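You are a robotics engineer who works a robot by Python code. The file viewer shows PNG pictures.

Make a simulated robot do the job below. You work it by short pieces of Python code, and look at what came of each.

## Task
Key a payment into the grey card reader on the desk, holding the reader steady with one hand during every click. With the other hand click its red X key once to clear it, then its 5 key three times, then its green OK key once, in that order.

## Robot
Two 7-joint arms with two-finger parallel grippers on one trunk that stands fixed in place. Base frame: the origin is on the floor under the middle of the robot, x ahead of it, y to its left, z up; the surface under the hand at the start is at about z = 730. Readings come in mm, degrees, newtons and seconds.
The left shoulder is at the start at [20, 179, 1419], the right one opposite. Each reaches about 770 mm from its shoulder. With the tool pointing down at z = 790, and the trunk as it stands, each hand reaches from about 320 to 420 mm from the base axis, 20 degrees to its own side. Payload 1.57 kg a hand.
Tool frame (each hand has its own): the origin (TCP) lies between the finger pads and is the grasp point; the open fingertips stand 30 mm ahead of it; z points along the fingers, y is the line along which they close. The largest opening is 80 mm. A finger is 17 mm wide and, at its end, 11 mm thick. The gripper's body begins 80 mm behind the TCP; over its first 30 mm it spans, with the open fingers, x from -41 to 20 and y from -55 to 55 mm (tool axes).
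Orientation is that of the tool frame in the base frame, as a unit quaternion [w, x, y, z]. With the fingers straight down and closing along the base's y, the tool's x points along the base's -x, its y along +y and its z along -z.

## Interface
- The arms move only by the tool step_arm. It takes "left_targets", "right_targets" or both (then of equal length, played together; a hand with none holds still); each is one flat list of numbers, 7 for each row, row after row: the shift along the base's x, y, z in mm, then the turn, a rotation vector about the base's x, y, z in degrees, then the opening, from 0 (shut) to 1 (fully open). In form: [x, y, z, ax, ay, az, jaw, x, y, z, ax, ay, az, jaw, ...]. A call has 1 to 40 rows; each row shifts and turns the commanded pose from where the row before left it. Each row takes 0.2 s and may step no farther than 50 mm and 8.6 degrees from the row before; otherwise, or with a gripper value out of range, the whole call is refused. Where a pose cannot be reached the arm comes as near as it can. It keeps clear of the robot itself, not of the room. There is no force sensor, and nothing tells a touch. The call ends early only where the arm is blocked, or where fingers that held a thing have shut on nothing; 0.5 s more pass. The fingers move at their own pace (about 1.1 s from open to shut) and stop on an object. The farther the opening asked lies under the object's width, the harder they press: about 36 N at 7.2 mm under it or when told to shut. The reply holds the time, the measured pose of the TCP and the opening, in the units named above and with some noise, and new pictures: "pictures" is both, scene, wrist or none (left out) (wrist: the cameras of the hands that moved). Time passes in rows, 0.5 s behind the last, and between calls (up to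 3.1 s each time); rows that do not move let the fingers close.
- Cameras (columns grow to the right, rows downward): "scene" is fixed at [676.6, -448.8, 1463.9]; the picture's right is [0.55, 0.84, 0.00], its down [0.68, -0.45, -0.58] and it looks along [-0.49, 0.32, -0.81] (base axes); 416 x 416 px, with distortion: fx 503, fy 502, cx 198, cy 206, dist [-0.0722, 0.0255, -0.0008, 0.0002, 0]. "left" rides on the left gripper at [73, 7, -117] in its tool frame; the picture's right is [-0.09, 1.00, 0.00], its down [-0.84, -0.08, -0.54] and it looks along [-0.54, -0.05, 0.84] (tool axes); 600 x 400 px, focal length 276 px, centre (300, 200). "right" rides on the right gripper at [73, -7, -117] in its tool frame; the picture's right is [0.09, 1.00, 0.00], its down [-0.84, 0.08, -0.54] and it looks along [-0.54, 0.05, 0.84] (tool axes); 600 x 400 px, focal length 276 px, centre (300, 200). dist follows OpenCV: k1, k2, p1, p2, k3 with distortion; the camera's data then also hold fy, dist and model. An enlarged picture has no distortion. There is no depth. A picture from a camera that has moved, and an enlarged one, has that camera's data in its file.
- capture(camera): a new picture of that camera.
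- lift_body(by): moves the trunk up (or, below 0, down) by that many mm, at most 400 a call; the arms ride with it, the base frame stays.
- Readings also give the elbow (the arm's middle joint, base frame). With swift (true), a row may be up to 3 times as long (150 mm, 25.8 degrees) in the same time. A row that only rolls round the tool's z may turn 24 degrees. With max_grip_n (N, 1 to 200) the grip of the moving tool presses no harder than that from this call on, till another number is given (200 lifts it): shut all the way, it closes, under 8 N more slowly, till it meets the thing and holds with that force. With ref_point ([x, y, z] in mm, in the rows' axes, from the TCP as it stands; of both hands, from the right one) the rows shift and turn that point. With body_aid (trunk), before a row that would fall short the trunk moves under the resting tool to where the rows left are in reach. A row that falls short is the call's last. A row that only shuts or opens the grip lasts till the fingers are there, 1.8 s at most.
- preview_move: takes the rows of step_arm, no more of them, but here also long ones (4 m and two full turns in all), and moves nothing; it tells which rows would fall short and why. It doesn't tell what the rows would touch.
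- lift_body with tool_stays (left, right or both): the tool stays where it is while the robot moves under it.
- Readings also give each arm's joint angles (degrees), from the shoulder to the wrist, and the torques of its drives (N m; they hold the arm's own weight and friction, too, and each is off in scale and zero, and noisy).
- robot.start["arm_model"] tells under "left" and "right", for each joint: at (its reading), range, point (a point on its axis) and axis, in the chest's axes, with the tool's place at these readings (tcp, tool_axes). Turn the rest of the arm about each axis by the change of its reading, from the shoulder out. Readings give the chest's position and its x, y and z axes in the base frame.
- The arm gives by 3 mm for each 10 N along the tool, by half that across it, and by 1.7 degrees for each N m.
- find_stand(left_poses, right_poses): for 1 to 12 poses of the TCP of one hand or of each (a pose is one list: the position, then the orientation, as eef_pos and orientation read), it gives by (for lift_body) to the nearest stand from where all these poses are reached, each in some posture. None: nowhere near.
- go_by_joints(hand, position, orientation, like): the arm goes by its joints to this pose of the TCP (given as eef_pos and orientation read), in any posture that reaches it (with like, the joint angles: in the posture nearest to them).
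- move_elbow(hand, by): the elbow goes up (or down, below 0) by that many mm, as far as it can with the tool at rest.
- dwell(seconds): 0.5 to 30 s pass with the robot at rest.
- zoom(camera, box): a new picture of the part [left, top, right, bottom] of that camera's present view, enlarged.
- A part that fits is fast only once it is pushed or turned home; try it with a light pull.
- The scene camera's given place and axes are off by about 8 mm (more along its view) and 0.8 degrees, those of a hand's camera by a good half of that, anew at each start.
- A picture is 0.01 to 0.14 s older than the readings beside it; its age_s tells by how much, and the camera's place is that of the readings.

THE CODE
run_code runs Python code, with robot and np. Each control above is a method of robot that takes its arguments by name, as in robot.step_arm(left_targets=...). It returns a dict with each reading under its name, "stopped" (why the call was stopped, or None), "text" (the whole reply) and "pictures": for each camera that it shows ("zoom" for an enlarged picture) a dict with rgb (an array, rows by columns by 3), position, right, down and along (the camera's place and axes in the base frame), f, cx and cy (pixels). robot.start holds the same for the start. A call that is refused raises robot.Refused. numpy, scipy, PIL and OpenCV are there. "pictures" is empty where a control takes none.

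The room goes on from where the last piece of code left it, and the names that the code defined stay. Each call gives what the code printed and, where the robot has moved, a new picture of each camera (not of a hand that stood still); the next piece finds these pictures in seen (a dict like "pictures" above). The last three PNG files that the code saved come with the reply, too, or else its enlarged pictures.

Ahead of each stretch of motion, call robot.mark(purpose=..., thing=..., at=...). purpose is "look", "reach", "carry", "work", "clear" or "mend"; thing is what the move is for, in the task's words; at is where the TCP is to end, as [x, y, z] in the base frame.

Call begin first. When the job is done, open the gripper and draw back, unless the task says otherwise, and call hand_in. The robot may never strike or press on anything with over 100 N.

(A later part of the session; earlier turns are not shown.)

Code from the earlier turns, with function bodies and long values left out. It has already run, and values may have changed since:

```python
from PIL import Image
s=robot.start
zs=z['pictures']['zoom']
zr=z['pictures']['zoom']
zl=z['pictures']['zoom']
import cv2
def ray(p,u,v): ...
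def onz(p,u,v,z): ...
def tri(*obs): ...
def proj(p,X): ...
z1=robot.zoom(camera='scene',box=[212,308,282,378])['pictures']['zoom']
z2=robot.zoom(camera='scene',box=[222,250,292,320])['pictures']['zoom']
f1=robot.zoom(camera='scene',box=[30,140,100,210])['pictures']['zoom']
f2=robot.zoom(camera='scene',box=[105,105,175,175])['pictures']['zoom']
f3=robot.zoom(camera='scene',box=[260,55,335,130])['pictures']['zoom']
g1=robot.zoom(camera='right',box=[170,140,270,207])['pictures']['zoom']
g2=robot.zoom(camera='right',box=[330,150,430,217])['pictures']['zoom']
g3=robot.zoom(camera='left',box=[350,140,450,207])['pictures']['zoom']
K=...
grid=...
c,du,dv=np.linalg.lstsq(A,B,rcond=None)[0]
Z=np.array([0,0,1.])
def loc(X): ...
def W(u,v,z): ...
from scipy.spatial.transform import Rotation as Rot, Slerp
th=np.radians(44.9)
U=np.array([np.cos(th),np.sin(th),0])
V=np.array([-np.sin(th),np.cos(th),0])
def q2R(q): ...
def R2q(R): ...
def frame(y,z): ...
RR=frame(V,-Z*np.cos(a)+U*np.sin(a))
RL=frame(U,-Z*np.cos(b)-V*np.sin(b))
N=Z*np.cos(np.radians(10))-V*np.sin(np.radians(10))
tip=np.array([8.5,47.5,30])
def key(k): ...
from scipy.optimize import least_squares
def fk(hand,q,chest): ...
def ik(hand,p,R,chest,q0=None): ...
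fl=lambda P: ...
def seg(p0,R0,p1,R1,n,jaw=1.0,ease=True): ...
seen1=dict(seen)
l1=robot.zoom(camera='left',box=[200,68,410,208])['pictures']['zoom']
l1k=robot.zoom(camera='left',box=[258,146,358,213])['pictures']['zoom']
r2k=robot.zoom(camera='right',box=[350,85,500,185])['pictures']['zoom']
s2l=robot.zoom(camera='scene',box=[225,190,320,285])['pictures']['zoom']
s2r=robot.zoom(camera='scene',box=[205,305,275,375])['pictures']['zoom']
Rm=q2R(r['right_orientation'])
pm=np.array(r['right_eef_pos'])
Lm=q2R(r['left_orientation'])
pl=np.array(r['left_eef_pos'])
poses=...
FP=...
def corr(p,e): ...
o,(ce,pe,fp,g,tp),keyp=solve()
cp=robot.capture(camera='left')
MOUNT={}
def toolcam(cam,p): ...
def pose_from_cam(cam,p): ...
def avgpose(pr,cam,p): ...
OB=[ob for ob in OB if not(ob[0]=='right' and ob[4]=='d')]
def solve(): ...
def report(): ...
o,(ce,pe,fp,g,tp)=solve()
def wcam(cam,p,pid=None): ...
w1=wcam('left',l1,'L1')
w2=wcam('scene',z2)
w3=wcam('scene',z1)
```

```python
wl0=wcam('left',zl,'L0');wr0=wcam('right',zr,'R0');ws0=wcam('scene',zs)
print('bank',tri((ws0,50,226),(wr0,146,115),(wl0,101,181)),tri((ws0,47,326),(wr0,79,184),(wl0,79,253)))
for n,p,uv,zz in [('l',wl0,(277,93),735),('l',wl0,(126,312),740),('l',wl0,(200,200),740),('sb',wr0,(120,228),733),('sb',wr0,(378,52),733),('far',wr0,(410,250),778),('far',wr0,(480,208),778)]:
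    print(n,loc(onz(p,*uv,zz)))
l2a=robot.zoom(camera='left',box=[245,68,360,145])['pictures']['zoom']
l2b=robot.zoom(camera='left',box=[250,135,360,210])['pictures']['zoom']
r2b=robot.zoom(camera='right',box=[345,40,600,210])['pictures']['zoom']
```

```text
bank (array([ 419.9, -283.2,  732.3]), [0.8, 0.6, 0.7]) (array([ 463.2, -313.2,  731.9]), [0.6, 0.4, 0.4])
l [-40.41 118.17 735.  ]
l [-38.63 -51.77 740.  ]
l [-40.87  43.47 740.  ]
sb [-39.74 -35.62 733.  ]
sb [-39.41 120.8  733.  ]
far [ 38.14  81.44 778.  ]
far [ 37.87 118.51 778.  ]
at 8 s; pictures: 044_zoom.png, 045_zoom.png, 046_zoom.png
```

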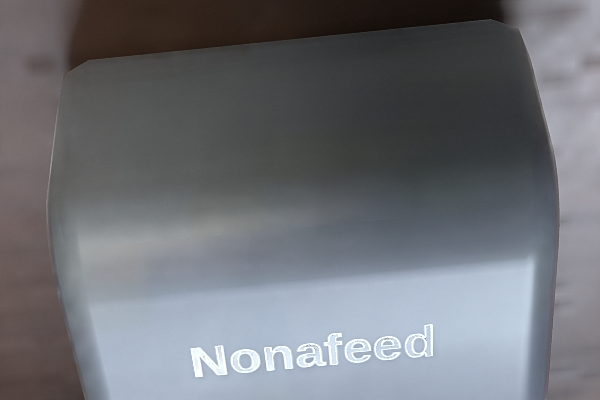

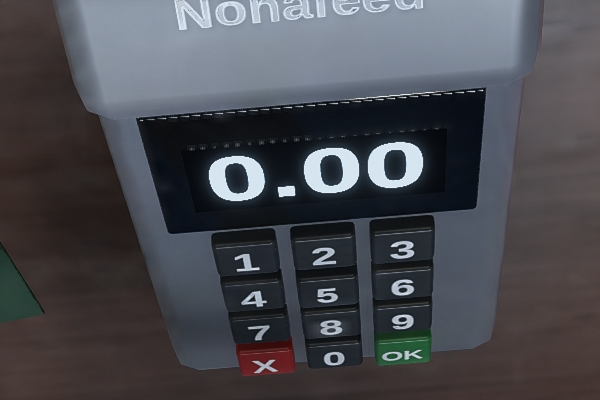

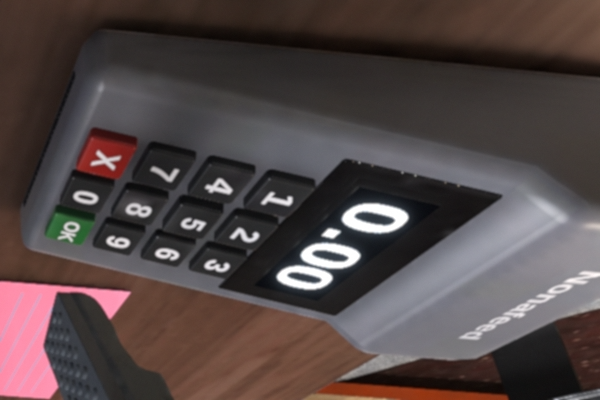

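```python
wa=wcam('left',l2a,'L2')
for uv,zz in [((65,72),735),((518,27),735),((48,200),768),((558,175),768)]: print(loc(onz(wa,*uv,zz)))
def actual(pid): return poses[pid][0]+pe[pid][:3],Rot.from_rotvec(pe[pid][3:])*poses[pid][1]
pa,Ra=actual('L2')
B=np.column_stack([U,V,Z])
print('ori err uvz',B.T@np.degrees((Ra*RL.inv()).as_rotvec()))
Lg=W(-1.5,107,773)
Lp2=Lg-RL.apply([0,0,50])
robot.mark(purpose='reach',thing='grey card reader',at=[float(x) for x in Lg])
r=robot.step_arm(left_targets=seg(pa,RL,Lp2,RL,5),pictures='wrist');r3=r;print(r['text'])
print(loc(r['left_eef_pos']),loc(Lp2),B.T@np.degrees((q2R(r['left_orientation'])*RL.inv()).as_rotvec()))
l3a=robot.zoom(camera='left',box=[190,125,290,192])['pictures']['zoom']
l3b=robot.zoom(camera='left',box=[330,115,430,182])['pictures']['zoom']
s3=robot.zoom(camera='scene',box=[224,228,298,302])['pictures']['zoom']
```

```text
[-39.48 124.35 735.  ]
[ 37.5  124.38 735.  ]
[-40.61 121.87 768.  ]
[ 39.88 117.77 768.  ]
ori err uvz [ 0.05  0.04 -0.04]
clock: 9.0
left_eef_pos: [401.7, -147.0, 819.1]
left_orientation: [0.16, 0.376, 0.91, -0.068]
left_opening: 80.2
left_joint angles: [38.5, -5.7, -55.8, 82.9, 24.5, -89.1, 15.0]
left_joint torques: [10.71, -4.21, 2.41, 4.42, -0.14, 0.26, 0.1]
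left_elbow: [210.8, 126.6, 954.3]
right_eef_pos: [534.6, -314.6, 829.6]
right_orientation: [0.263, -0.364, 0.887, 0.108]
right_opening: 80.0
right_joint angles: [40.5, 42.4, -27.4, 61.1, 74.0, -69.3, -50.7]
right_joint torques: [11.44, 5.37, 4.04, 2.13, 0.45, 0.29, -0.22]
right_elbow: [185.8, -366.0, 1015.3]
left joints allow a turn about the tool's z of: [220.0, -30.0]
trunk travel left (down, up): [-222.0, 348.0]
chest position: [1.2, 0.7, 1170.2]
chest axes: [[1.0, 0.0, 0.0], [0.0, 1.0, 0.0], [0.0, 0.0, 1.0]]
[ -0.85 124.34 819.1 ] [ -1.5  124.1  819.98] [-0.03  0.2   0.17]
at 9 s; pictures: scene, left, 048_zoom.png, 049_zoom.png, 050_zoom.png
```

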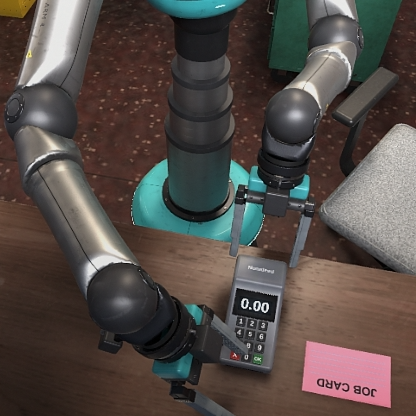

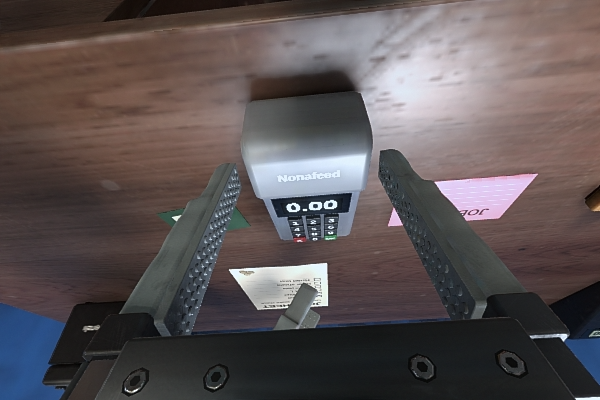

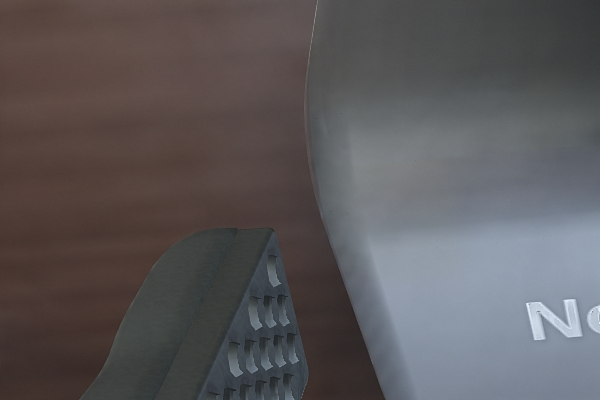

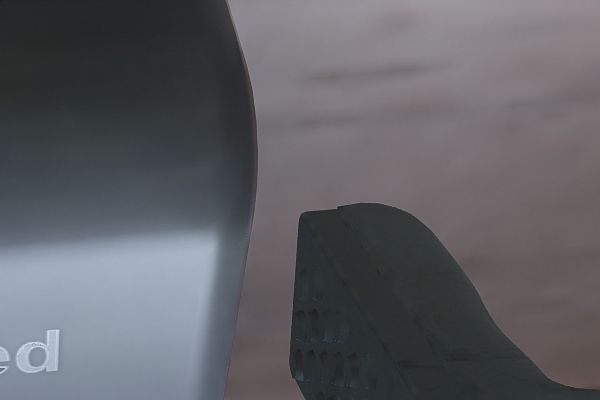

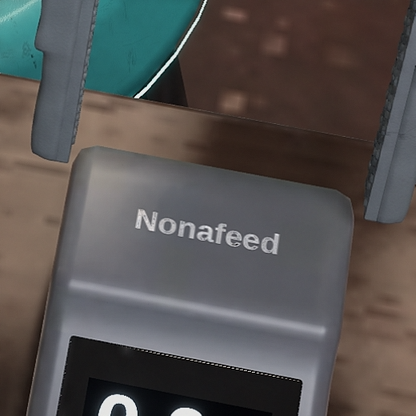

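```python
l3k=robot.zoom(camera='left',box=[255,166,372,244])['pictures']['zoom']
poses['L3']=avgpose((np.array(r3['left_eef_pos']),q2R(r3['left_orientation'])),'left',l3a)
p3,R3=poses['L3'];print(loc(p3))
ws=wcam('scene',s3)
zt=(p3+R3.apply([-8.4,0,30]))[2]
a_=loc(onz(ws,68,163,zt));b_=loc(onz(ws,365,219,zt));print('scene fingers',a_,b_,(a_+b_)/2)
a_=loc(onz(ws,70,180,778));b_=loc(onz(ws,353,235,778));print('scene body',a_,b_,(a_+b_)/2)
wa=wcam('left',l3a,'L3');wb=wcam('left',l3b,'L3')
zt=(p3+R3.apply([8.4,0,30]))[2]
a_=loc(onz(wa,274,228,zt));b_=loc(onz(wb,299,212,zt));print('left fingers',a_,b_,(a_+b_)/2)
a_=loc(onz(wa,352,305,779));b_=loc(onz(wb,239,305,779));print('left body',a_,b_,(a_+b_)/2)
wk=wcam('left',l3k,'L3')
for k in ['1','2','3','0']: print(k,proj(wk,keyp(g,k)))
```

```text
[ -0.57 124.32 819.01]
scene fingers [-42.39 106.57 793.7 ] [ 39.52 106.38 793.7 ] [ -1.44 106.48 793.7 ]
scene body [-41.34 110.48 778.  ] [ 38.31 109.84 778.  ] [ -1.52 110.16 778.  ]
left fingers [-41.61 121.44 787.95] [ 40.25 122.23 787.95] [ -0.68 121.83 787.95]
left body [-39.78 100.11 779.  ] [ 38.8  100.61 779.  ] [ -0.49 100.36 779.  ]
1 [200.62 298.68]
2 [292.05 292.47]
3 [384.07 286.22]
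0 [301.05 380.76]
at 9 s; pictures: 052_zoom.png
```

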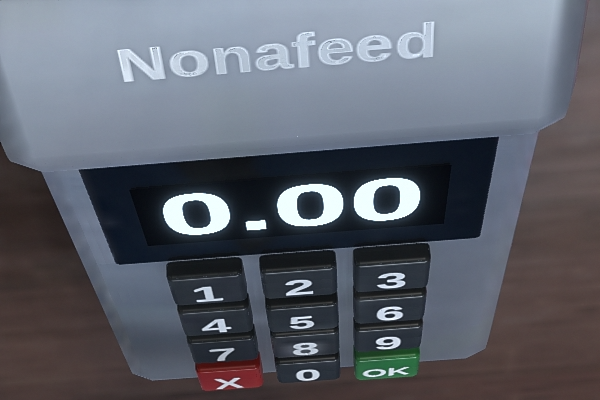

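```python
zL=RL.apply([0,0,1])
def rows(deltas,jaw=1.0): return [float(x) for d in deltas for x in [*d,0,0,0,jaw]]
r=robot.step_arm(left_targets=rows([zL*5,zL*5,zL*4]),pictures='wrist');r4=r
print(r['stopped'],loc(r['left_eef_pos']),loc(p3+14*zL),r['left_opening'],r['left_joint torques'],r3['left_joint torques'])
s4=robot.zoom(camera='scene',box=[224,228,298,302])['pictures']['zoom']
l4=robot.zoom(camera='left',box=[200,90,420,237])['pictures']['zoom']
```

```text
None [ -1.69 119.39 814.1 ] [ -0.57 119.53 805.86] 80.2 [6.76, -3.14, 1.06, 0.89, 0.48, 0.34, 0.16] [10.71, -4.21, 2.41, 4.42, -0.14, 0.26, 0.1]
at 10 s; pictures: scene, left, 054_zoom.png, 055_zoom.png
```

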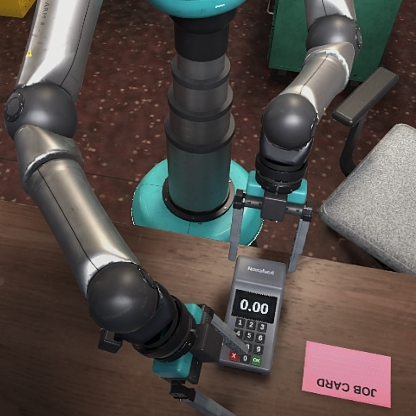

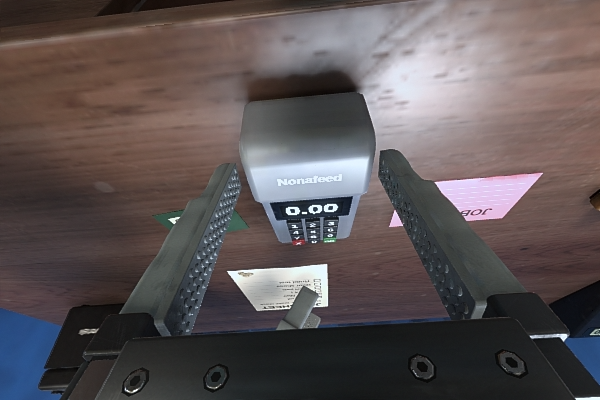

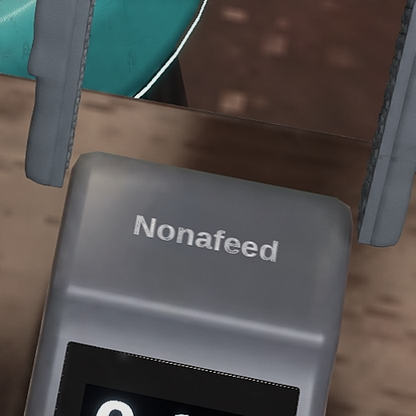

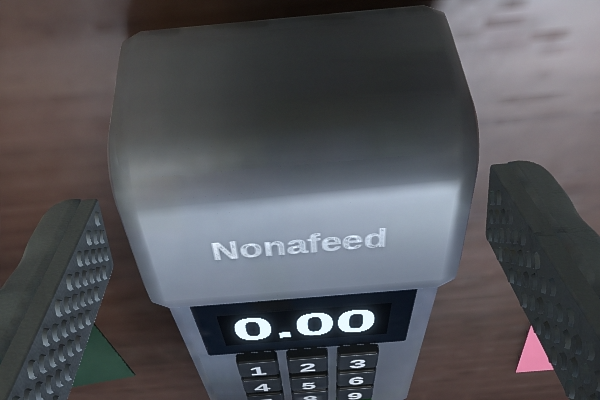

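```python
def jac(hand,r):
    q=np.array(r[hand+'_joint angles'],float);ch=np.array(r['chest position']);x0,R0,_=fk(hand,q,ch);J=[]
    for i in range(7):
        q1=q.copy();q1[i]+=0.01;x,R,_=fk(hand,q1,ch)
        J.append(np.r_[(x-x0)/1000,(R*R0.inv()).as_rotvec()]/np.radians(.01))
    return np.array(J),R0
J,R0=jac('left',r4)
dt=np.array(r4['left_joint torques'])-np.array(r3['left_joint torques'])
wts=1/np.array([.4,.4,.3,.3,.08,.08,.08])
w=np.linalg.lstsq(J*wts[:,None],-dt*wts,rcond=None)[0];print('F uvz',B.T@w[:3],'M tool',R0.inv().apply(w[3:]),'F tool',R0.inv().apply(w[:3]))
def force_at(hand,r,rref,pt):
    J,R0=jac(hand,r);dt=np.array(r[hand+'_joint torques'])-np.array(rref[hand+'_joint torques'])
    d=R0.apply(pt)/1000;Jp=J[:,:3]+np.cross(J[:,3:],d)
    F=np.linalg.lstsq(Jp*wts[:,None],-dt*wts,rcond=None)[0];return B.T@F,np.linalg.norm((Jp@F+dt)*wts)
for y in (-40,-20,0,20,40): print(y,force_at('left',r4,r3,[8.5,y,30]))
print(B.T@np.degrees((q2R(r4['left_orientation'])*q2R(r3['left_orientation']).inv()).as_rotvec()))
p4,R4=avgpose((np.array(r4['left_eef_pos']),q2R(r4['left_orientation'])),'left',l4)
for y in (-40,40): print(loc(p4+R4.apply([8.5,y,30])))
ws=wcam('scene',s4)
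zt=(p4+R4.apply([-8.4,0,30]))[2]
a_=loc(onz(ws,62,187,zt));b_=loc(onz(ws,358,243,zt));print('scene fingers',a_,b_,(a_+b_)/2)
a_=loc(onz(ws,69,185,778));b_=loc(onz(ws,352,240,778));print('scene body',a_,b_,(a_+b_)/2)
```

```text
F uvz [ 0.62  9.14 12.82] M tool [-0.47 -0.95  0.07] F tool [  4.14   0.76 -15.19]
-40 (array([ 3.84,  3.7 , 12.09]), np.float64(5.554835295785535))
-20 (array([ 3.01,  3.82, 12.4 ]), np.float64(4.474930972076089))
0 (array([ 2.13,  3.87, 12.54]), np.float64(3.499379161689142))
20 (array([ 1.24,  3.86, 12.52]), np.float64(2.784068970069161))
40 (array([ 0.37,  3.79, 12.33]), np.float64(2.553445057423914))
[-0.3  -0.74  0.13]
[-41.   116.86 781.85]
[ 38.99 117.11 782.59]
scene fingers [-42.91 101.99 788.09] [ 38.96 101.83 788.09] [ -1.98 101.91 788.09]
scene body [-41.35 108.84 778.  ] [ 38.2  108.22 778.  ] [ -1.58 108.53 778.  ]
at 10 s; pictures: none, as the robot has not moved
```

```python
def path_rows(p0,R0,way,jaw=1.0):
    out=[];p,R=np.array(p0,float),R0
    for p1,R1 in way:
        out+=[*(p1-p),*np.degrees((R1*R.inv()).as_rotvec()),jaw];p,R=p1,R1
    return [float(x) for x in out]
Lc=p3+14*zL
ref=np.array([8.5,0,30]);ref0=Lc+RL.apply(ref);print(loc(ref0))
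def Lpose(du_,z_,roll):
    R=Rot.from_rotvec(np.radians(roll)*V)*RL;pt=ref0+du_*U;pt=np.array([pt[0],pt[1],z_]);return pt-R.apply(ref),R
way=[Lpose(-1,783.5,0),Lpose(-1,782.5,-3),Lpose(0.3,782.5,-3),Lpose(1.4,782.5,-3),Lpose(1.5,782,-2.3),Lpose(1.5,780.5,-1),Lpose(1.5,778,0)]
robot.mark(purpose='mend',thing='grey card reader',at=[float(x) for x in way[-1][0]])
r=robot.step_arm(left_targets=path_rows(Lc,RL,way),pictures='wrist');r5=r;Lc=way[-1][0]
print(r['stopped'],loc(r['left_eef_pos']),loc(Lc),r['left_opening'],r['left_joint torques'],r3['left_joint torques'])
print(B.T@np.degrees((q2R(r['left_orientation'])*q2R(r3['left_orientation']).inv()).as_rotvec()))
for y in (-40,0,40): print(y,force_at('left',r,r3,[8.5,y,30]))
s5=robot.zoom(camera='scene',box=[224,228,298,302])['pictures']['zoom']
l5=robot.zoom(camera='left',box=[200,90,420,237])['pictures']['zoom']
```

```text
[ -0.57 117.25 774.76]
None [ -0.35 119.75 814.3 ] [  0.93 119.53 809.1 ] 80.1 [9.26, -3.72, 2.12, 2.13, 0.11, 0.26, 0.04] [10.71, -4.21, 2.41, 4.42, -0.14, 0.26, 0.1]
[ 0.11 -0.56  0.1 ]
-40 (array([1.44, 1.63, 5.73]), np.float64(4.780872122135888))
0 (array([0.63, 1.83, 6.12]), np.float64(4.025805734787864))
40 (array([-0.25,  1.91,  6.19]), np.float64(3.5300276351325115))
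at 12 s; pictures: scene, 058_zoom.png, 059_zoom.png
```

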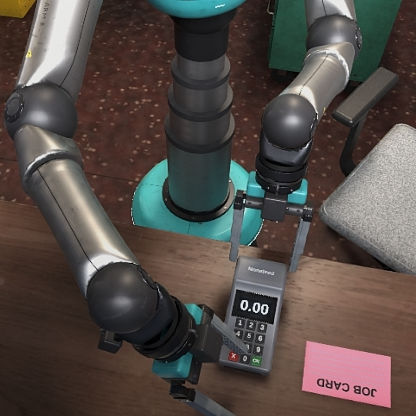

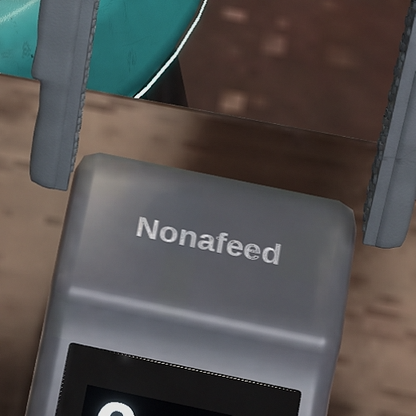

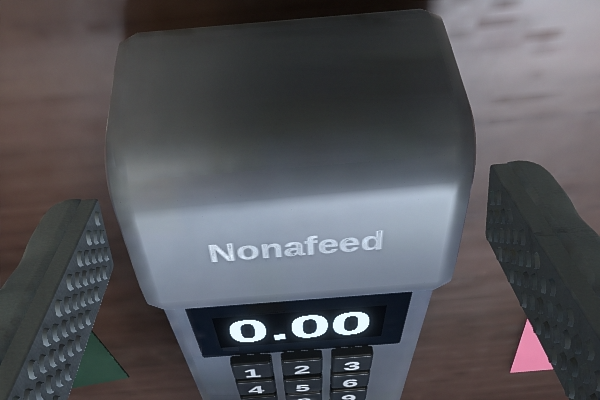

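```python
def Lp(u,v,z_): return W(u,v,z_)-RL.apply(ref),RL
way=[Lp(.2,116,790),Lp(.2,108,792),Lp(.2,101,791),Lp(.2,99,788),Lp(.2,99,785),Lp(.2,99,781),Lp(.2,99,777)]
rw=path_rows(Lc,RL,way,jaw=0.55);rw[6]=1.0
robot.mark(purpose='work',thing='grey card reader',at=[float(x) for x in way[-1][0]])
r=robot.step_arm(left_targets=rw,pictures='wrist');r6=r;Lc=way[-1][0]
print(r['stopped'],loc(r['left_eef_pos']),loc(Lc),r['left_opening'],r['left_joint torques'],r3['left_joint torques'])
print(B.T@np.degrees((q2R(r['left_orientation'])*q2R(r3['left_orientation']).inv()).as_rotvec()))
for y in (-27,0,27): print(y,force_at('left',r,r3,[8.5,y,30]))
print(r['right_eef_pos'],r['chest position'])
s6=robot.zoom(camera='scene',box=[205,305,275,375])['pictures']['zoom']
r6k=robot.zoom(camera='right',box=[350,85,500,185])['pictures']['zoom']
l6=robot.zoom(camera='left',box=[250,200,380,287])['pictures']['zoom']
```

```text
None [ -1.09 101.15 814.2 ] [  0.2  101.27 808.1 ] 44.0 [7.73, -2.27, 1.67, 1.16, -0.02, 0.38, -0.08] [10.71, -4.21, 2.41, 4.42, -0.14, 0.26, 0.1]
[-0.39 -0.24  0.26]
-27 (array([ 1.26,  3.88, 10.8 ]), np.float64(4.993061061877574))
0 (array([ 0.21,  4.1 , 11.12]), np.float64(3.8276054199269867))
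27 (array([-0.88,  4.2 , 11.15]), np.float64(2.980284128778097))
[534.7, -313.5, 829.8] [-1.4, 0.4, 1169.6]
at 13 s; pictures: scene, left, 062_zoom.png, 063_zoom.png, 064_zoom.png
```

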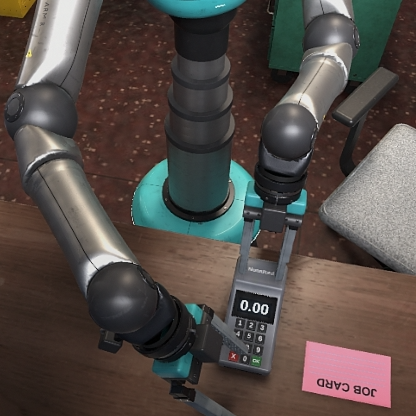

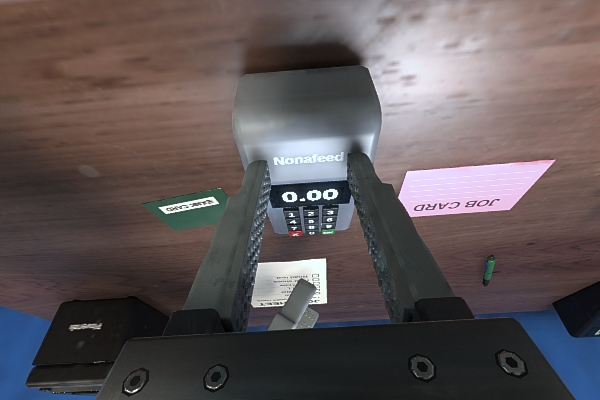

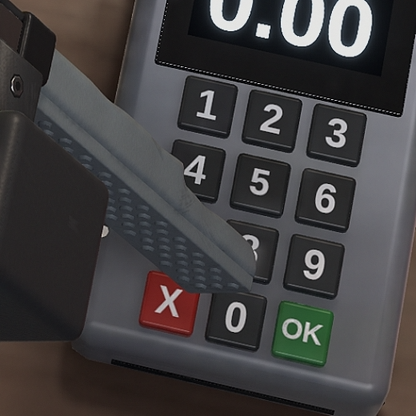

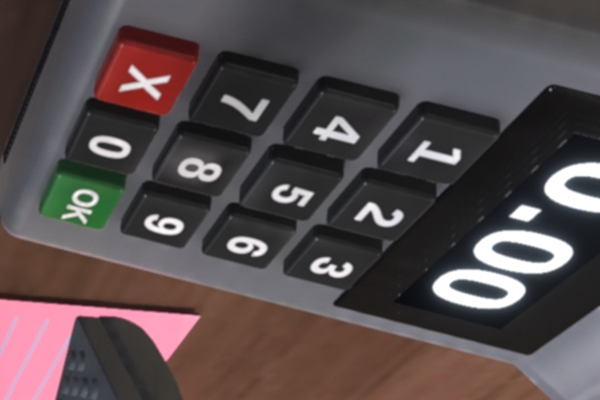

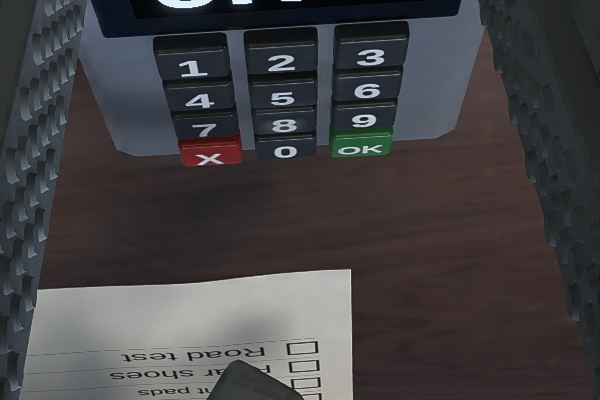

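```python
ws=wcam('scene',s6)
KS={'1':(206,104),'2':(271,118),'3':(336,133),'5':(260,182),'6':(325,198),'9':(313,264),'X':(167,301),'0':(235,317),'OK':(301,332)}
KR={'1':(436,153),'2':(379,215),'3':(332,267),'4':(337,129),'5':(291,196),'6':(247,247),'7':(242,108),'8':(199,170),'9':(164,226),'X':(144,82),'0':(110,147),'OK':(80,206)}
poses['R6']=avgpose((np.array(r6['right_eef_pos']),q2R(r6['right_orientation'])),'right',r6k)
wr=wcam('right',r6k,'R6')
def fk_(x):
    gg=g.copy();gg[[0,1,3]]=x
    return np.ravel([proj(ws,keyp(gg,k))-KS[k] for k in KS])
oo=least_squares(fk_,g[[0,1,3]]);gk=g.copy();gk[[0,1,3]]=oo.x;print(loc(gk[:3]),np.degrees(gk[3]),np.abs(oo.fun).max())
for k in KS: print(k,loc(keyp(gk,k)),loc(tri((ws,*KS[k]),(wr,*KR[k]))[0]))
def locate_right(p,obs,pose,sp=None,sobs=None):
    poses['tmp']=pose
    def f(e):
        pe['tmp']=e;w=wcam('right',p,'tmp')
        res=list(np.ravel([proj(w,keyp(gk,k))-obs[k] for k in obs])/2)+list(e[:3]/1.0)+list(e[3:]/np.radians(.15))
        if sp is not None:
            for sx,uv in sobs: res+=list((proj(wcam('scene',sp),pose[0]+e[:3]+(Rot.from_rotvec(e[3:])*pose[1]).apply([sx*tp[0],tp[1],tp[2]]))-uv)/2)
        return res
    o_=least_squares(f,np.zeros(6),x_scale='jac');e=o_.x;poses.pop('tmp');pe.pop('tmp')
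    return pose[0]+e[:3],Rot.from_rotvec(e[3:])*pose[1],np.abs(o_.fun).max()
pR,RRa,err=locate_right(r6k,KR,poses['R6'],s6,[(1,(193,293)),(-1,(256,289))])
print(loc(pR),loc(poses['R6'][0]),err,B.T@np.degrees((RRa*RR.inv()).as_rotvec()))
print(loc(pR+RRa.apply(tip)))
```

```text
[ -3.06  -2.71 762.99] 43.62283178612856 1.4408488947300668
1 [-19.15  13.87 765.87] [-19.25  13.23 766.4 ]
2 [ -2.7   13.51 765.87] [ -2.64  12.9  766.6 ]
3 [ 13.75  13.14 765.87] [ 13.84  12.72 766.5 ]
5 [ -3.06  -2.71 762.99] [ -2.89  -3.08 764.4 ]
6 [ 13.39  -3.07 762.99] [ 13.52  -3.62 763.9 ]
9 [ 13.03 -19.28 760.11] [ 12.98 -19.74 761.1 ]
X [-20.24 -34.76 757.23] [-20.58 -35.57 758.5 ]
0 [ -3.78 -35.13 757.23] [ -3.68 -35.61 757.8 ]
OK [ 12.67 -35.5  757.23] [ 12.58 -36.   758.5 ]
[-25.06 -87.7  829.97] [-24.21 -87.98 830.11] 1.509281996819908 [-0.03 -0.04 -0.25]
[-15.62 -40.26 800.16]
at 13 s; pictures: none, as the robot has not moved
```

```python
tip=np.array([8.5,47.3,30])
def KP(k,h): return keyp(gk,k)+np.array([0,0,.3])-0.2*V-1.3*U+h*N-RRa.apply(tip)
Rc=pR.copy()
pts=[0.75*pR+0.25*KP('X',4),0.35*pR+0.65*KP('X',4),KP('X',7),KP('X',2),KP('X',-2),KP('X',-5.5)]
robot.mark(purpose='work',thing='red X key',at=[float(x) for x in pts[-1]])
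r=robot.step_arm(right_targets=path_rows(Rc,RR,[(p,RR) for p in pts]));r7=r;Rc=pts[-1]
print(r['stopped'],r['clock'],loc(r['right_eef_pos']),loc(Rc),'left',loc(r['left_eef_pos']))
print(r['right_joint torques'],r6['right_joint torques'],force_at('right',r,r6,tip),force_at('left',r,r3,[8.5,0,30]))
s7=robot.zoom(camera='scene',box=[205,305,275,375])['pictures']['zoom']
r7k=robot.zoom(camera='right',box=[335,130,455,210])['pictures']['zoom']
l7=robot.zoom(camera='left',box=[262,182,362,249])['pictures']['zoom']
```

```text
None 14.7 [-31.32 -81.05 783.4 ] [-30.97 -81.25 781.93] left [ -1.09 101.15 814.2 ]
[9.28, 4.88, 3.23, 1.22, -0.01, 0.39, -0.32] [11.05, 4.91, 3.97, 2.03, 0.41, 0.29, -0.19] (array([-0.53,  0.7 ,  3.75]), np.float64(1.3947139188978184)) (array([-0.22,  2.81,  9.88]), np.float64(2.1780188271118517))
at 15 s; pictures: scene, right, 067_zoom.png, 068_zoom.png, 069_zoom.png
```

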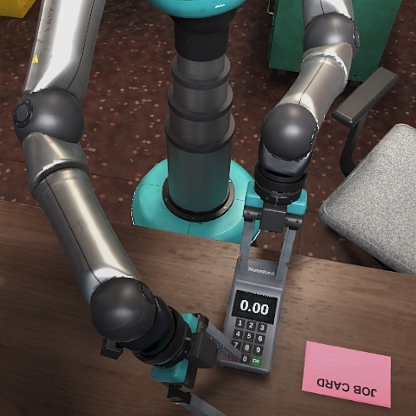

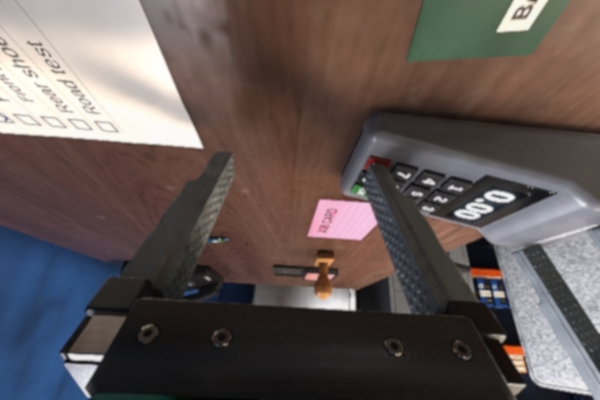

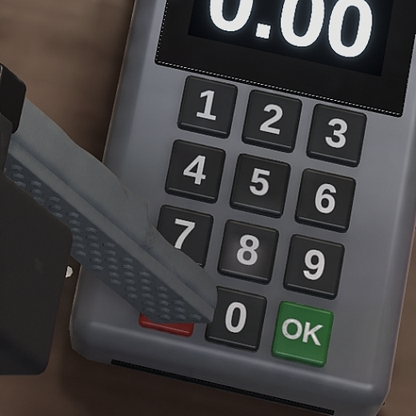

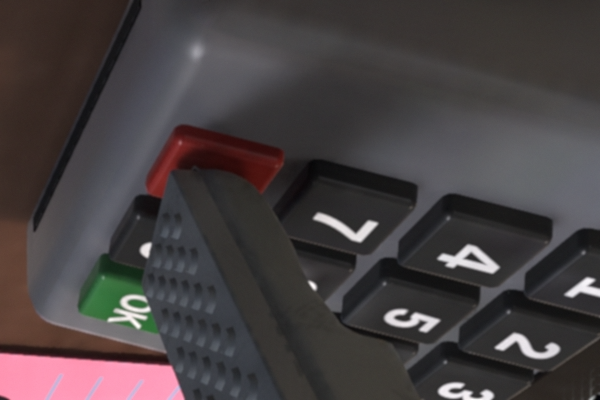

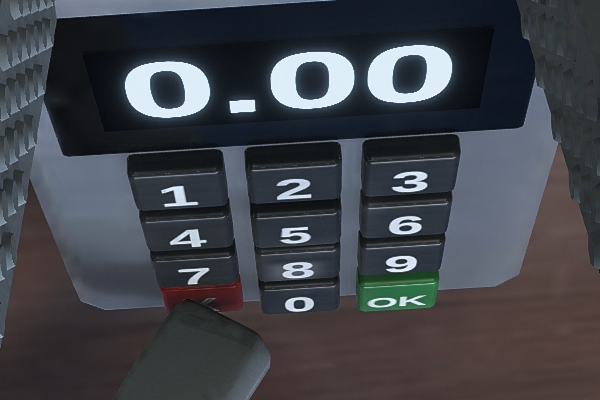

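```python
pts=[KP('X',-7.5)]
robot.mark(purpose='work',thing='red X key',at=[float(x) for x in pts[-1]])
r=robot.step_arm(right_targets=path_rows(Rc,RR,[(p,RR) for p in pts]));r8=r;Rc=pts[-1]
print(r['stopped'],r['clock'],loc(r['right_eef_pos']),loc(Rc),'left',loc(r['left_eef_pos']))
print(force_at('right',r,r6,tip),force_at('left',r,r3,[8.5,0,30]))
s8=robot.zoom(camera='scene',box=[205,305,275,375])['pictures']['zoom']
r8k=robot.zoom(camera='right',box=[335,130,455,210])['pictures']['zoom']
l8=robot.zoom(camera='left',box=[262,182,362,249])['pictures']['zoom']
def redext(p):
    a=p['rgb'].astype(float);m=(a[...,0]>1.6*a[...,1]+15)&(a[...,0]>1.5*a[...,2]+15)
    m=cv2.morphologyEx(m.astype(np.uint8),cv2.MORPH_OPEN,np.ones((3,3)));ys,xs=np.nonzero(m);return xs.min(),xs.max(),ys.min(),ys.max(),xs.mean().round(1),ys.mean().round(1)
for p in (s6,s7,s8,l7,l8,r7k,r8k): print(redext(p))
```

```text
None 15.1 [-31.25 -81.12 782.9 ] [-30.97 -80.9  779.96] left [ -1.09 101.15 814.2 ]
(array([-1.63, -0.19,  4.66]), np.float64(3.3109054068013157)) (array([0.13, 2.29, 9.43]), np.float64(1.7334791394219056))
(np.int64(139), np.int64(198), np.int64(271), np.int64(335), np.float64(167.3), np.float64(305.9))
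(np.int64(139), np.int64(192), np.int64(315), np.int64(335), np.float64(167.8), np.float64(326.7))
(np.int64(139), np.int64(192), np.int64(316), np.int64(336), np.float64(167.6), np.float64(327.3))
(np.int64(162), np.int64(241), np.int64(281), np.int64(308), np.float64(204.9), np.float64(292.8))
(np.int64(164), np.int64(240), np.int64(280), np.int64(305), np.float64(206.5), np.float64(289.9))
(np.int64(147), np.int64(282), np.int64(126), np.int64(197), np.float64(215.1), np.float64(157.5))
(np.int64(146), np.int64(282), np.int64(134), np.int64(200), np.float64(213.7), np.float64(161.9))
at 15 s; pictures: scene, 072_zoom.png, 073_zoom.png, 074_zoom.png
```

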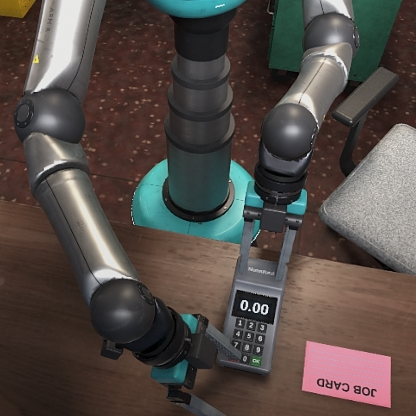

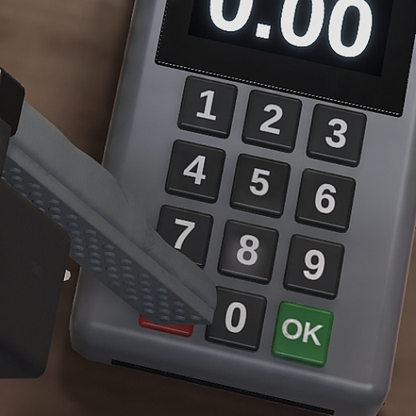

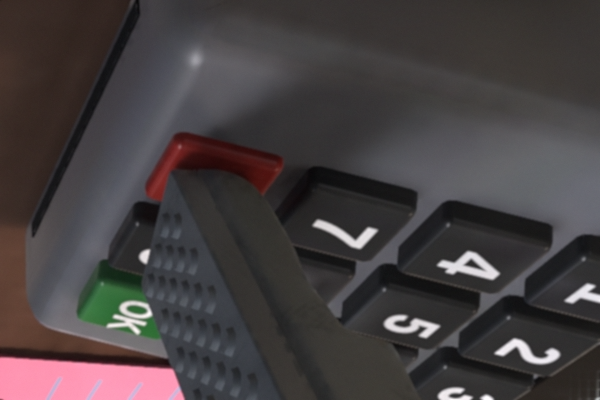

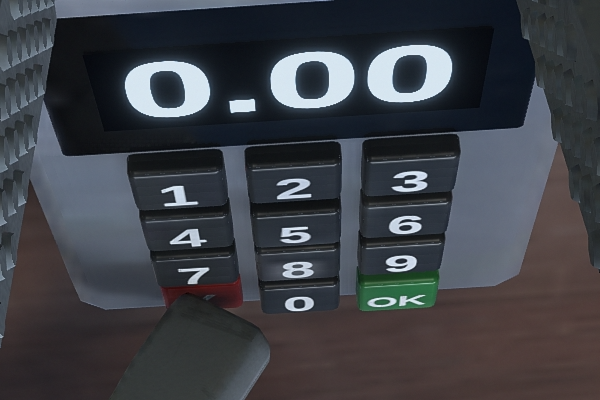

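```python
pts=[KP('X',-10)]
robot.mark(purpose='work',thing='red X key',at=[float(x) for x in pts[-1]])
r=robot.step_arm(right_targets=path_rows(Rc,RR,[(p,RR) for p in pts]));r9=r;Rc=pts[-1]
print(r['stopped'],r['clock'],loc(r['right_eef_pos']),loc(Rc),'left',loc(r['left_eef_pos']))
print(force_at('right',r,r6,tip),force_at('left',r,r3,[8.5,0,30]))
r9k=robot.zoom(camera='right',box=[335,130,455,210])['pictures']['zoom']
l9=robot.zoom(camera='left',box=[262,182,362,249])['pictures']['zoom']
for p in (l9,r9k): print(redext(p))
top=np.hstack([cv2.resize(p['rgb'][110:230,130:350],None,fx=2,fy=2,interpolation=cv2.INTER_CUBIC) for p in (r7k,r8k,r9k)])
bot=np.hstack([cv2.resize(p['rgb'][260:330,155:265],None,fx=4,fy=4,interpolation=cv2.INTER_CUBIC) for p in (l7,l8,l9)])
Image.fromarray(np.vstack([top,bot])).save('cmp.png')
```

```text
None 15.5 [-31.46 -80.77 782.5 ] [-30.97 -80.47 777.49] left [ -1.09 101.15 814.2 ]
(array([-2.03, -0.22,  7.88]), np.float64(1.836832195056895)) (array([0.2 , 2.26, 9.58]), np.float64(2.345530309867894))
(np.int64(165), np.int64(240), np.int64(282), np.int64(305), np.float64(206.2), np.float64(289.6))
(np.int64(146), np.int64(281), np.int64(135), np.int64(201), np.float64(213.0), np.float64(163.1))
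at 16 s; pictures: scene, cmp.png
```

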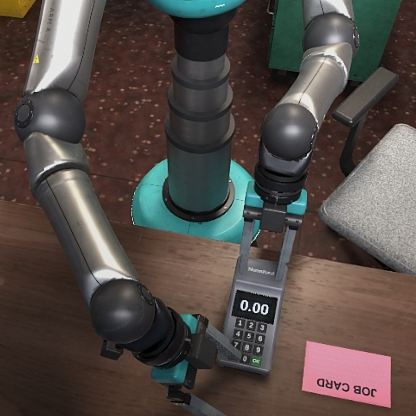

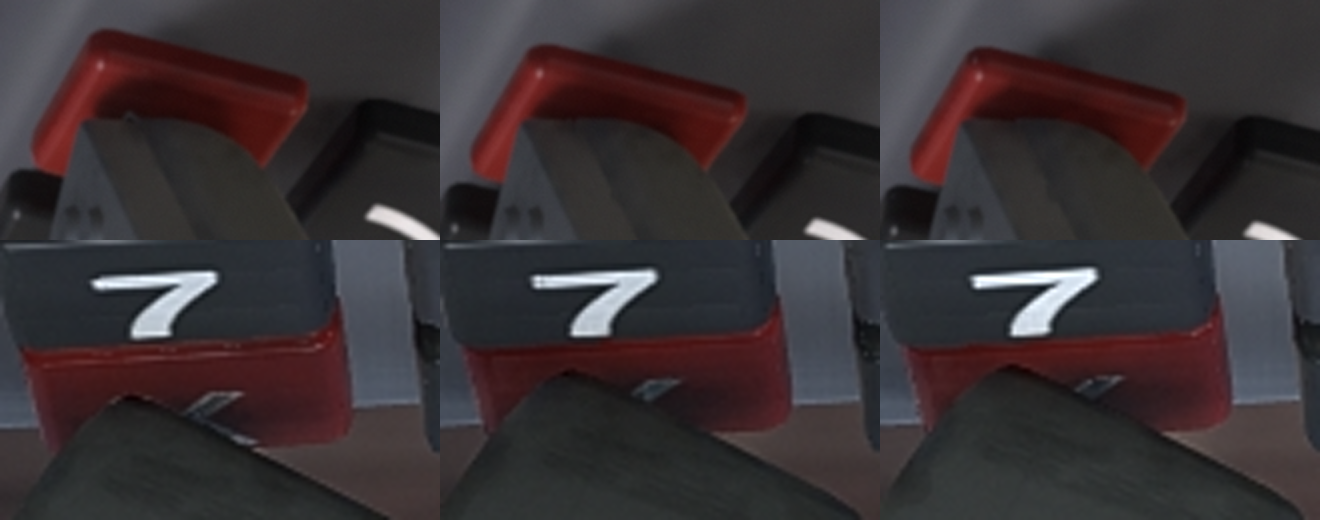

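```python
def click(k): return [KP(k,-2),KP(k,-9),KP(k,-9),KP(k,-2),KP(k,5)]
pts=[KP('X',-2),KP('X',8),0.5*(KP('X',13)+KP('5',13)),KP('5',9),KP('5',4)]+click('5')
robot.mark(purpose='work',thing='5 key',at=[float(x) for x in KP('5',5)])
r=robot.step_arm(right_targets=path_rows(Rc,RR,[(p,RR) for p in pts]));r10=r;Rc=pts[-1]
print(r['stopped'],r['clock'],loc(r['right_eef_pos']),loc(Rc),'left',loc(r['left_eef_pos']))
print(force_at('right',r,r6,tip),force_at('left',r,r3,[8.5,0,30]))
_=robot.zoom(camera='scene',box=[200,275,300,375])
_=robot.zoom(camera='right',box=[295,110,475,230])
```

```text
None 18.6 [-13.91 -51.25 796.8 ] [-13.8  -51.02 798.02] left [ -1.02 101.08 814.2 ]
(array([-0.15,  0.06, -0.34]), np.float64(0.9198943560228812)) (array([-0.15,  2.71,  9.61]), np.float64(1.9682130184605524))
at 19 s; pictures: scene, right, 081_zoom.png, 082_zoom.png
```

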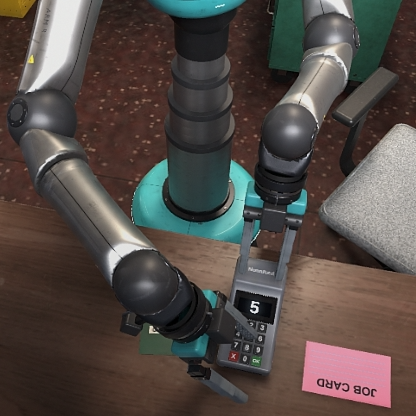

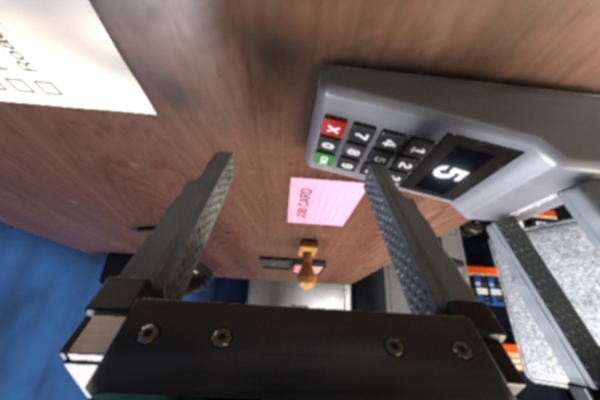

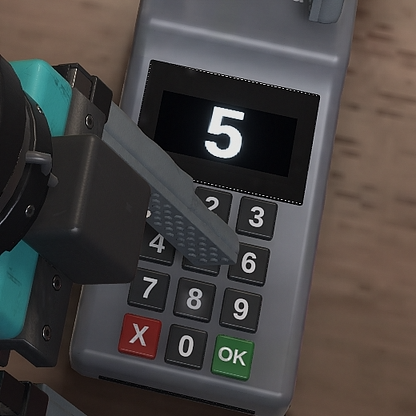

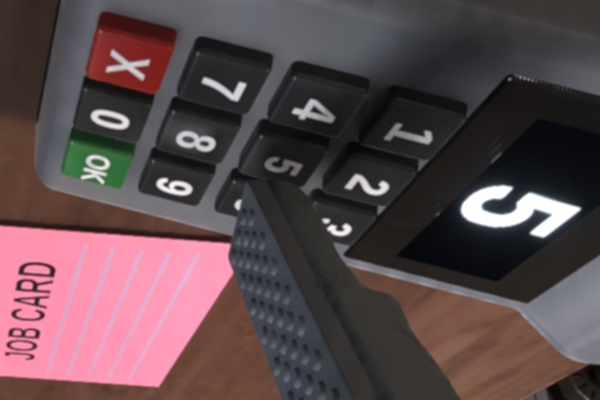

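```python
pts=click('5')+[KP('5',5)]+click('5')
robot.mark(purpose='work',thing='5 key',at=[float(x) for x in KP('5',5)])
r=robot.step_arm(right_targets=path_rows(Rc,RR,[(p,RR) for p in pts]));r11=r;Rc=pts[-1]
print(r['stopped'],r['clock'],loc(r['right_eef_pos']),loc(Rc),'left',loc(r['left_eef_pos']))
print(force_at('right',r,r6,tip),force_at('left',r,r3,[8.5,0,30]))
_=robot.zoom(camera='scene',box=[200,275,300,375])
ptsOK=[0.8*KP('5',10)+0.2*KP('OK',10),0.3*KP('5',11)+0.7*KP('OK',11),KP('OK',8),KP('OK',4)]+click('OK')
print(robot.preview_move(right_targets=path_rows(Rc,RR,[(p,RR) for p in ptsOK]))['text'])
```

```text
None 21.1 [-14.05 -51.39 796.8 ] [-13.8  -51.02 798.02] left [ -0.95 101.01 814.2 ]
(array([ 0.94,  0.43, -0.99]), np.float64(0.8306686339311214)) (array([-0.21,  2.53,  9.4 ]), np.float64(2.1020652937512487))
every row is in reach
at 21 s; pictures: scene, 085_zoom.png
```

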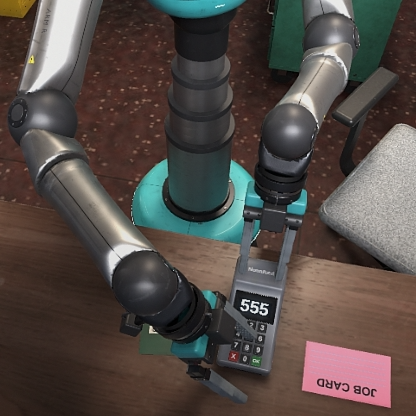

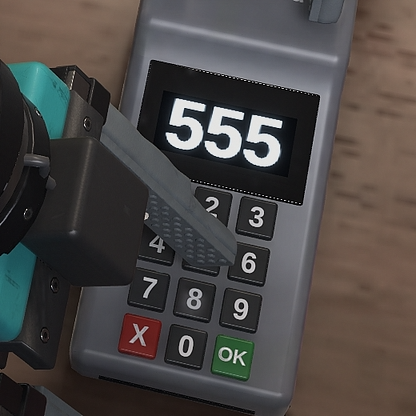

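```python
pts=ptsOK[:4]+[KP('OK',-2),KP('OK',-10)]
robot.mark(purpose='work',thing='green OK key',at=[float(x) for x in KP('OK',6)])
r=robot.step_arm(right_targets=path_rows(Rc,RR,[(p,RR) for p in pts]));r12=r;Rc=pts[-1]
print(r['stopped'],r['clock'],loc(r['right_eef_pos']),loc(Rc),'left',loc(r['left_eef_pos']))
print(force_at('right',r,r6,tip),force_at('left',r,r3,[8.5,0,30]))
r12k=robot.zoom(camera='right',box=[335,130,455,210])['pictures']['zoom']
l12=robot.zoom(camera='left',box=[262,182,362,249])['pictures']['zoom']
```

```text
None 22.6 [  1.35 -84.11 782.2 ] [  1.93 -81.2  777.49] left [ -1.02 101.08 814.2 ]
(array([-2.56, -1.38,  8.68]), np.float64(4.647098508574302)) (array([0.35, 1.84, 9.31]), np.float64(1.1878169365532916))
at 23 s; pictures: scene, right, 089_zoom.png, 090_zoom.png
```

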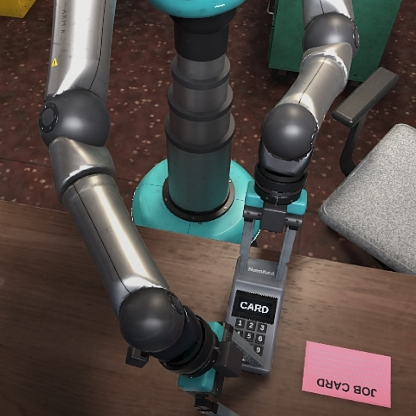

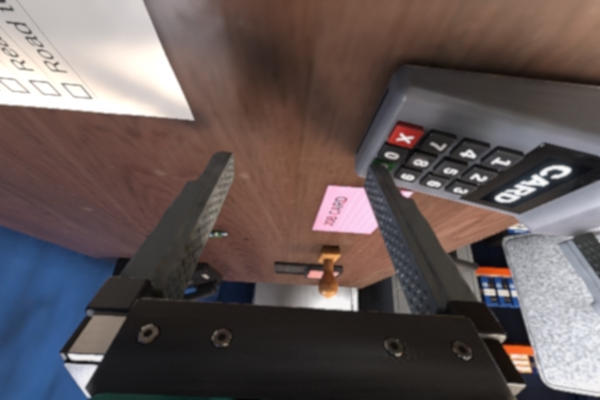

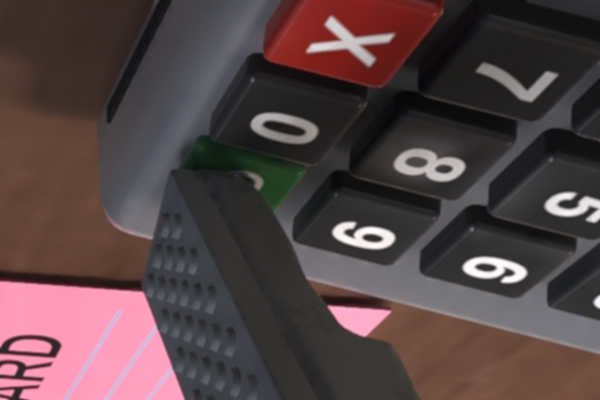

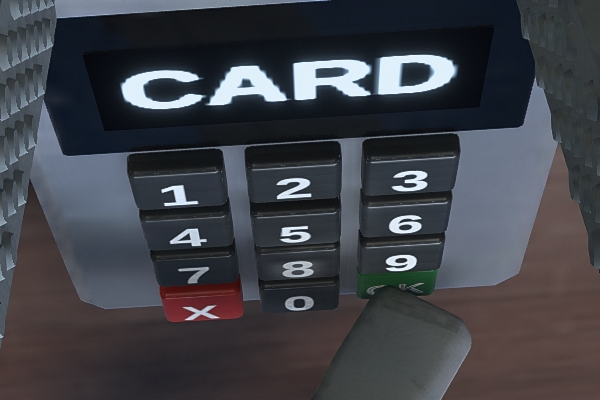

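```python
zR=RR.apply([0,0,1])
p0=KP('OK',8)
rp_=[KP('OK',-2),p0]+[p0-zR*d for d in (15,40,70,95,110,118,120)]
lp_=[Lc]*4+[Lc+10*Z]+[Lc+20*Z-zL*d for d in (10,40,65,75)]
rr=path_rows(Rc,RR,[(p,RR) for p in rp_]);lr=path_rows(Lc,RL,[(p,RL) for p in lp_],jaw=0.55)
for i in (6,7,8): lr[7*i+6]=1.0
t=robot.preview_move(left_targets=lr,right_targets=rr)['text'];print(t)
if 'every row is in reach' in t:
    robot.mark(purpose='clear',thing='grey card reader',at=[float(x) for x in rp_[-1]])
    r=robot.step_arm(left_targets=lr,right_targets=rr);print(r['text'])
    sf=robot.zoom(camera='scene',box=[180,245,320,385])
```

```text
every row is in reach
clock: 24.9
left_eef_pos: [400.4, -144.4, 898.8]
left_orientation: [0.161, 0.377, 0.909, -0.067]
left_opening: 80.0
left_joint angles: [44.0, -7.6, -51.3, 90.8, 27.7, -102.1, 17.0]
left_joint torques: [12.08, -4.84, 2.88, 3.45, -0.05, 0.27, 0.06]
left_elbow: [229.1, 117.4, 974.7]
right_eef_pos: [506.0, -339.1, 894.1]
right_orientation: [0.263, -0.365, 0.886, 0.109]
right_opening: 80.0
right_joint angles: [37.5, 51.2, -21.5, 74.2, 77.4, -77.0, -44.6]
right_joint torques: [10.98, 6.48, 4.56, 1.37, 0.43, 0.31, -0.18]
right_elbow: [158.4, -401.2, 1036.6]
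left joints allow a turn about the tool's z of: [220.0, -30.0]
right joints allow a turn about the tool's z of: [220.0, -120.0]
trunk travel left (down, up): [-222.0, 348.0]
chest position: [-0.5, 1.3, 1171.0]
chest axes: [[1.0, 0.0, 0.0], [0.0, 1.0, 0.0], [0.0, 0.0, 1.0]]
at 25 s; pictures: scene, right, left, 094_zoom.png
```

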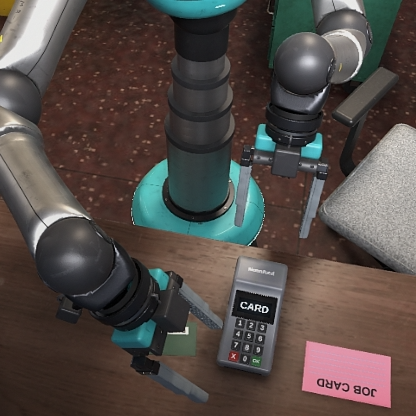

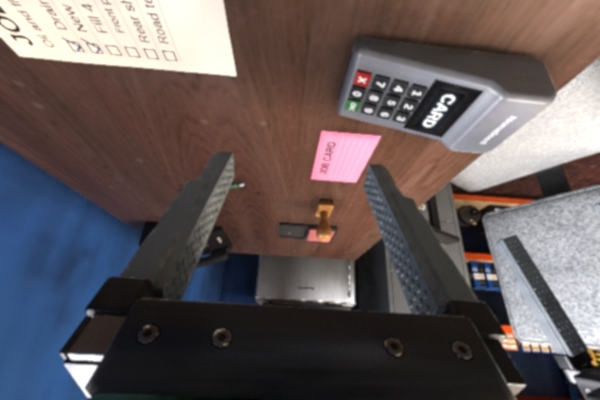

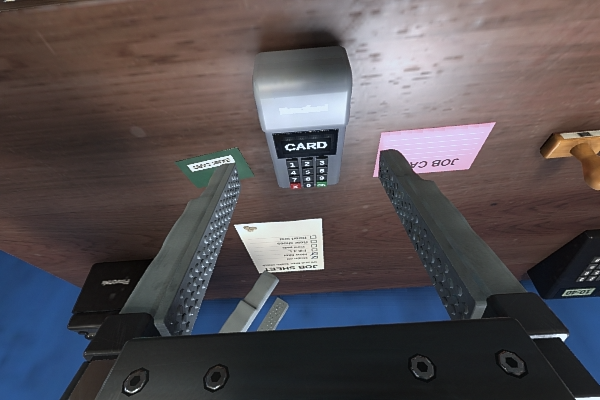

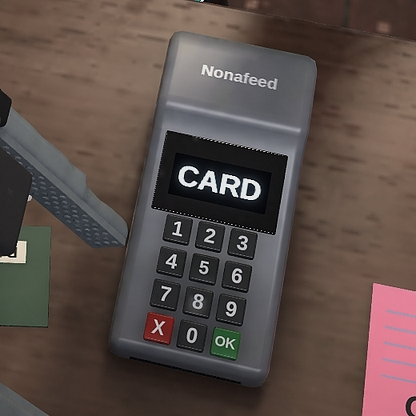

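Request:
hand_in()

```text
Handed in.
```

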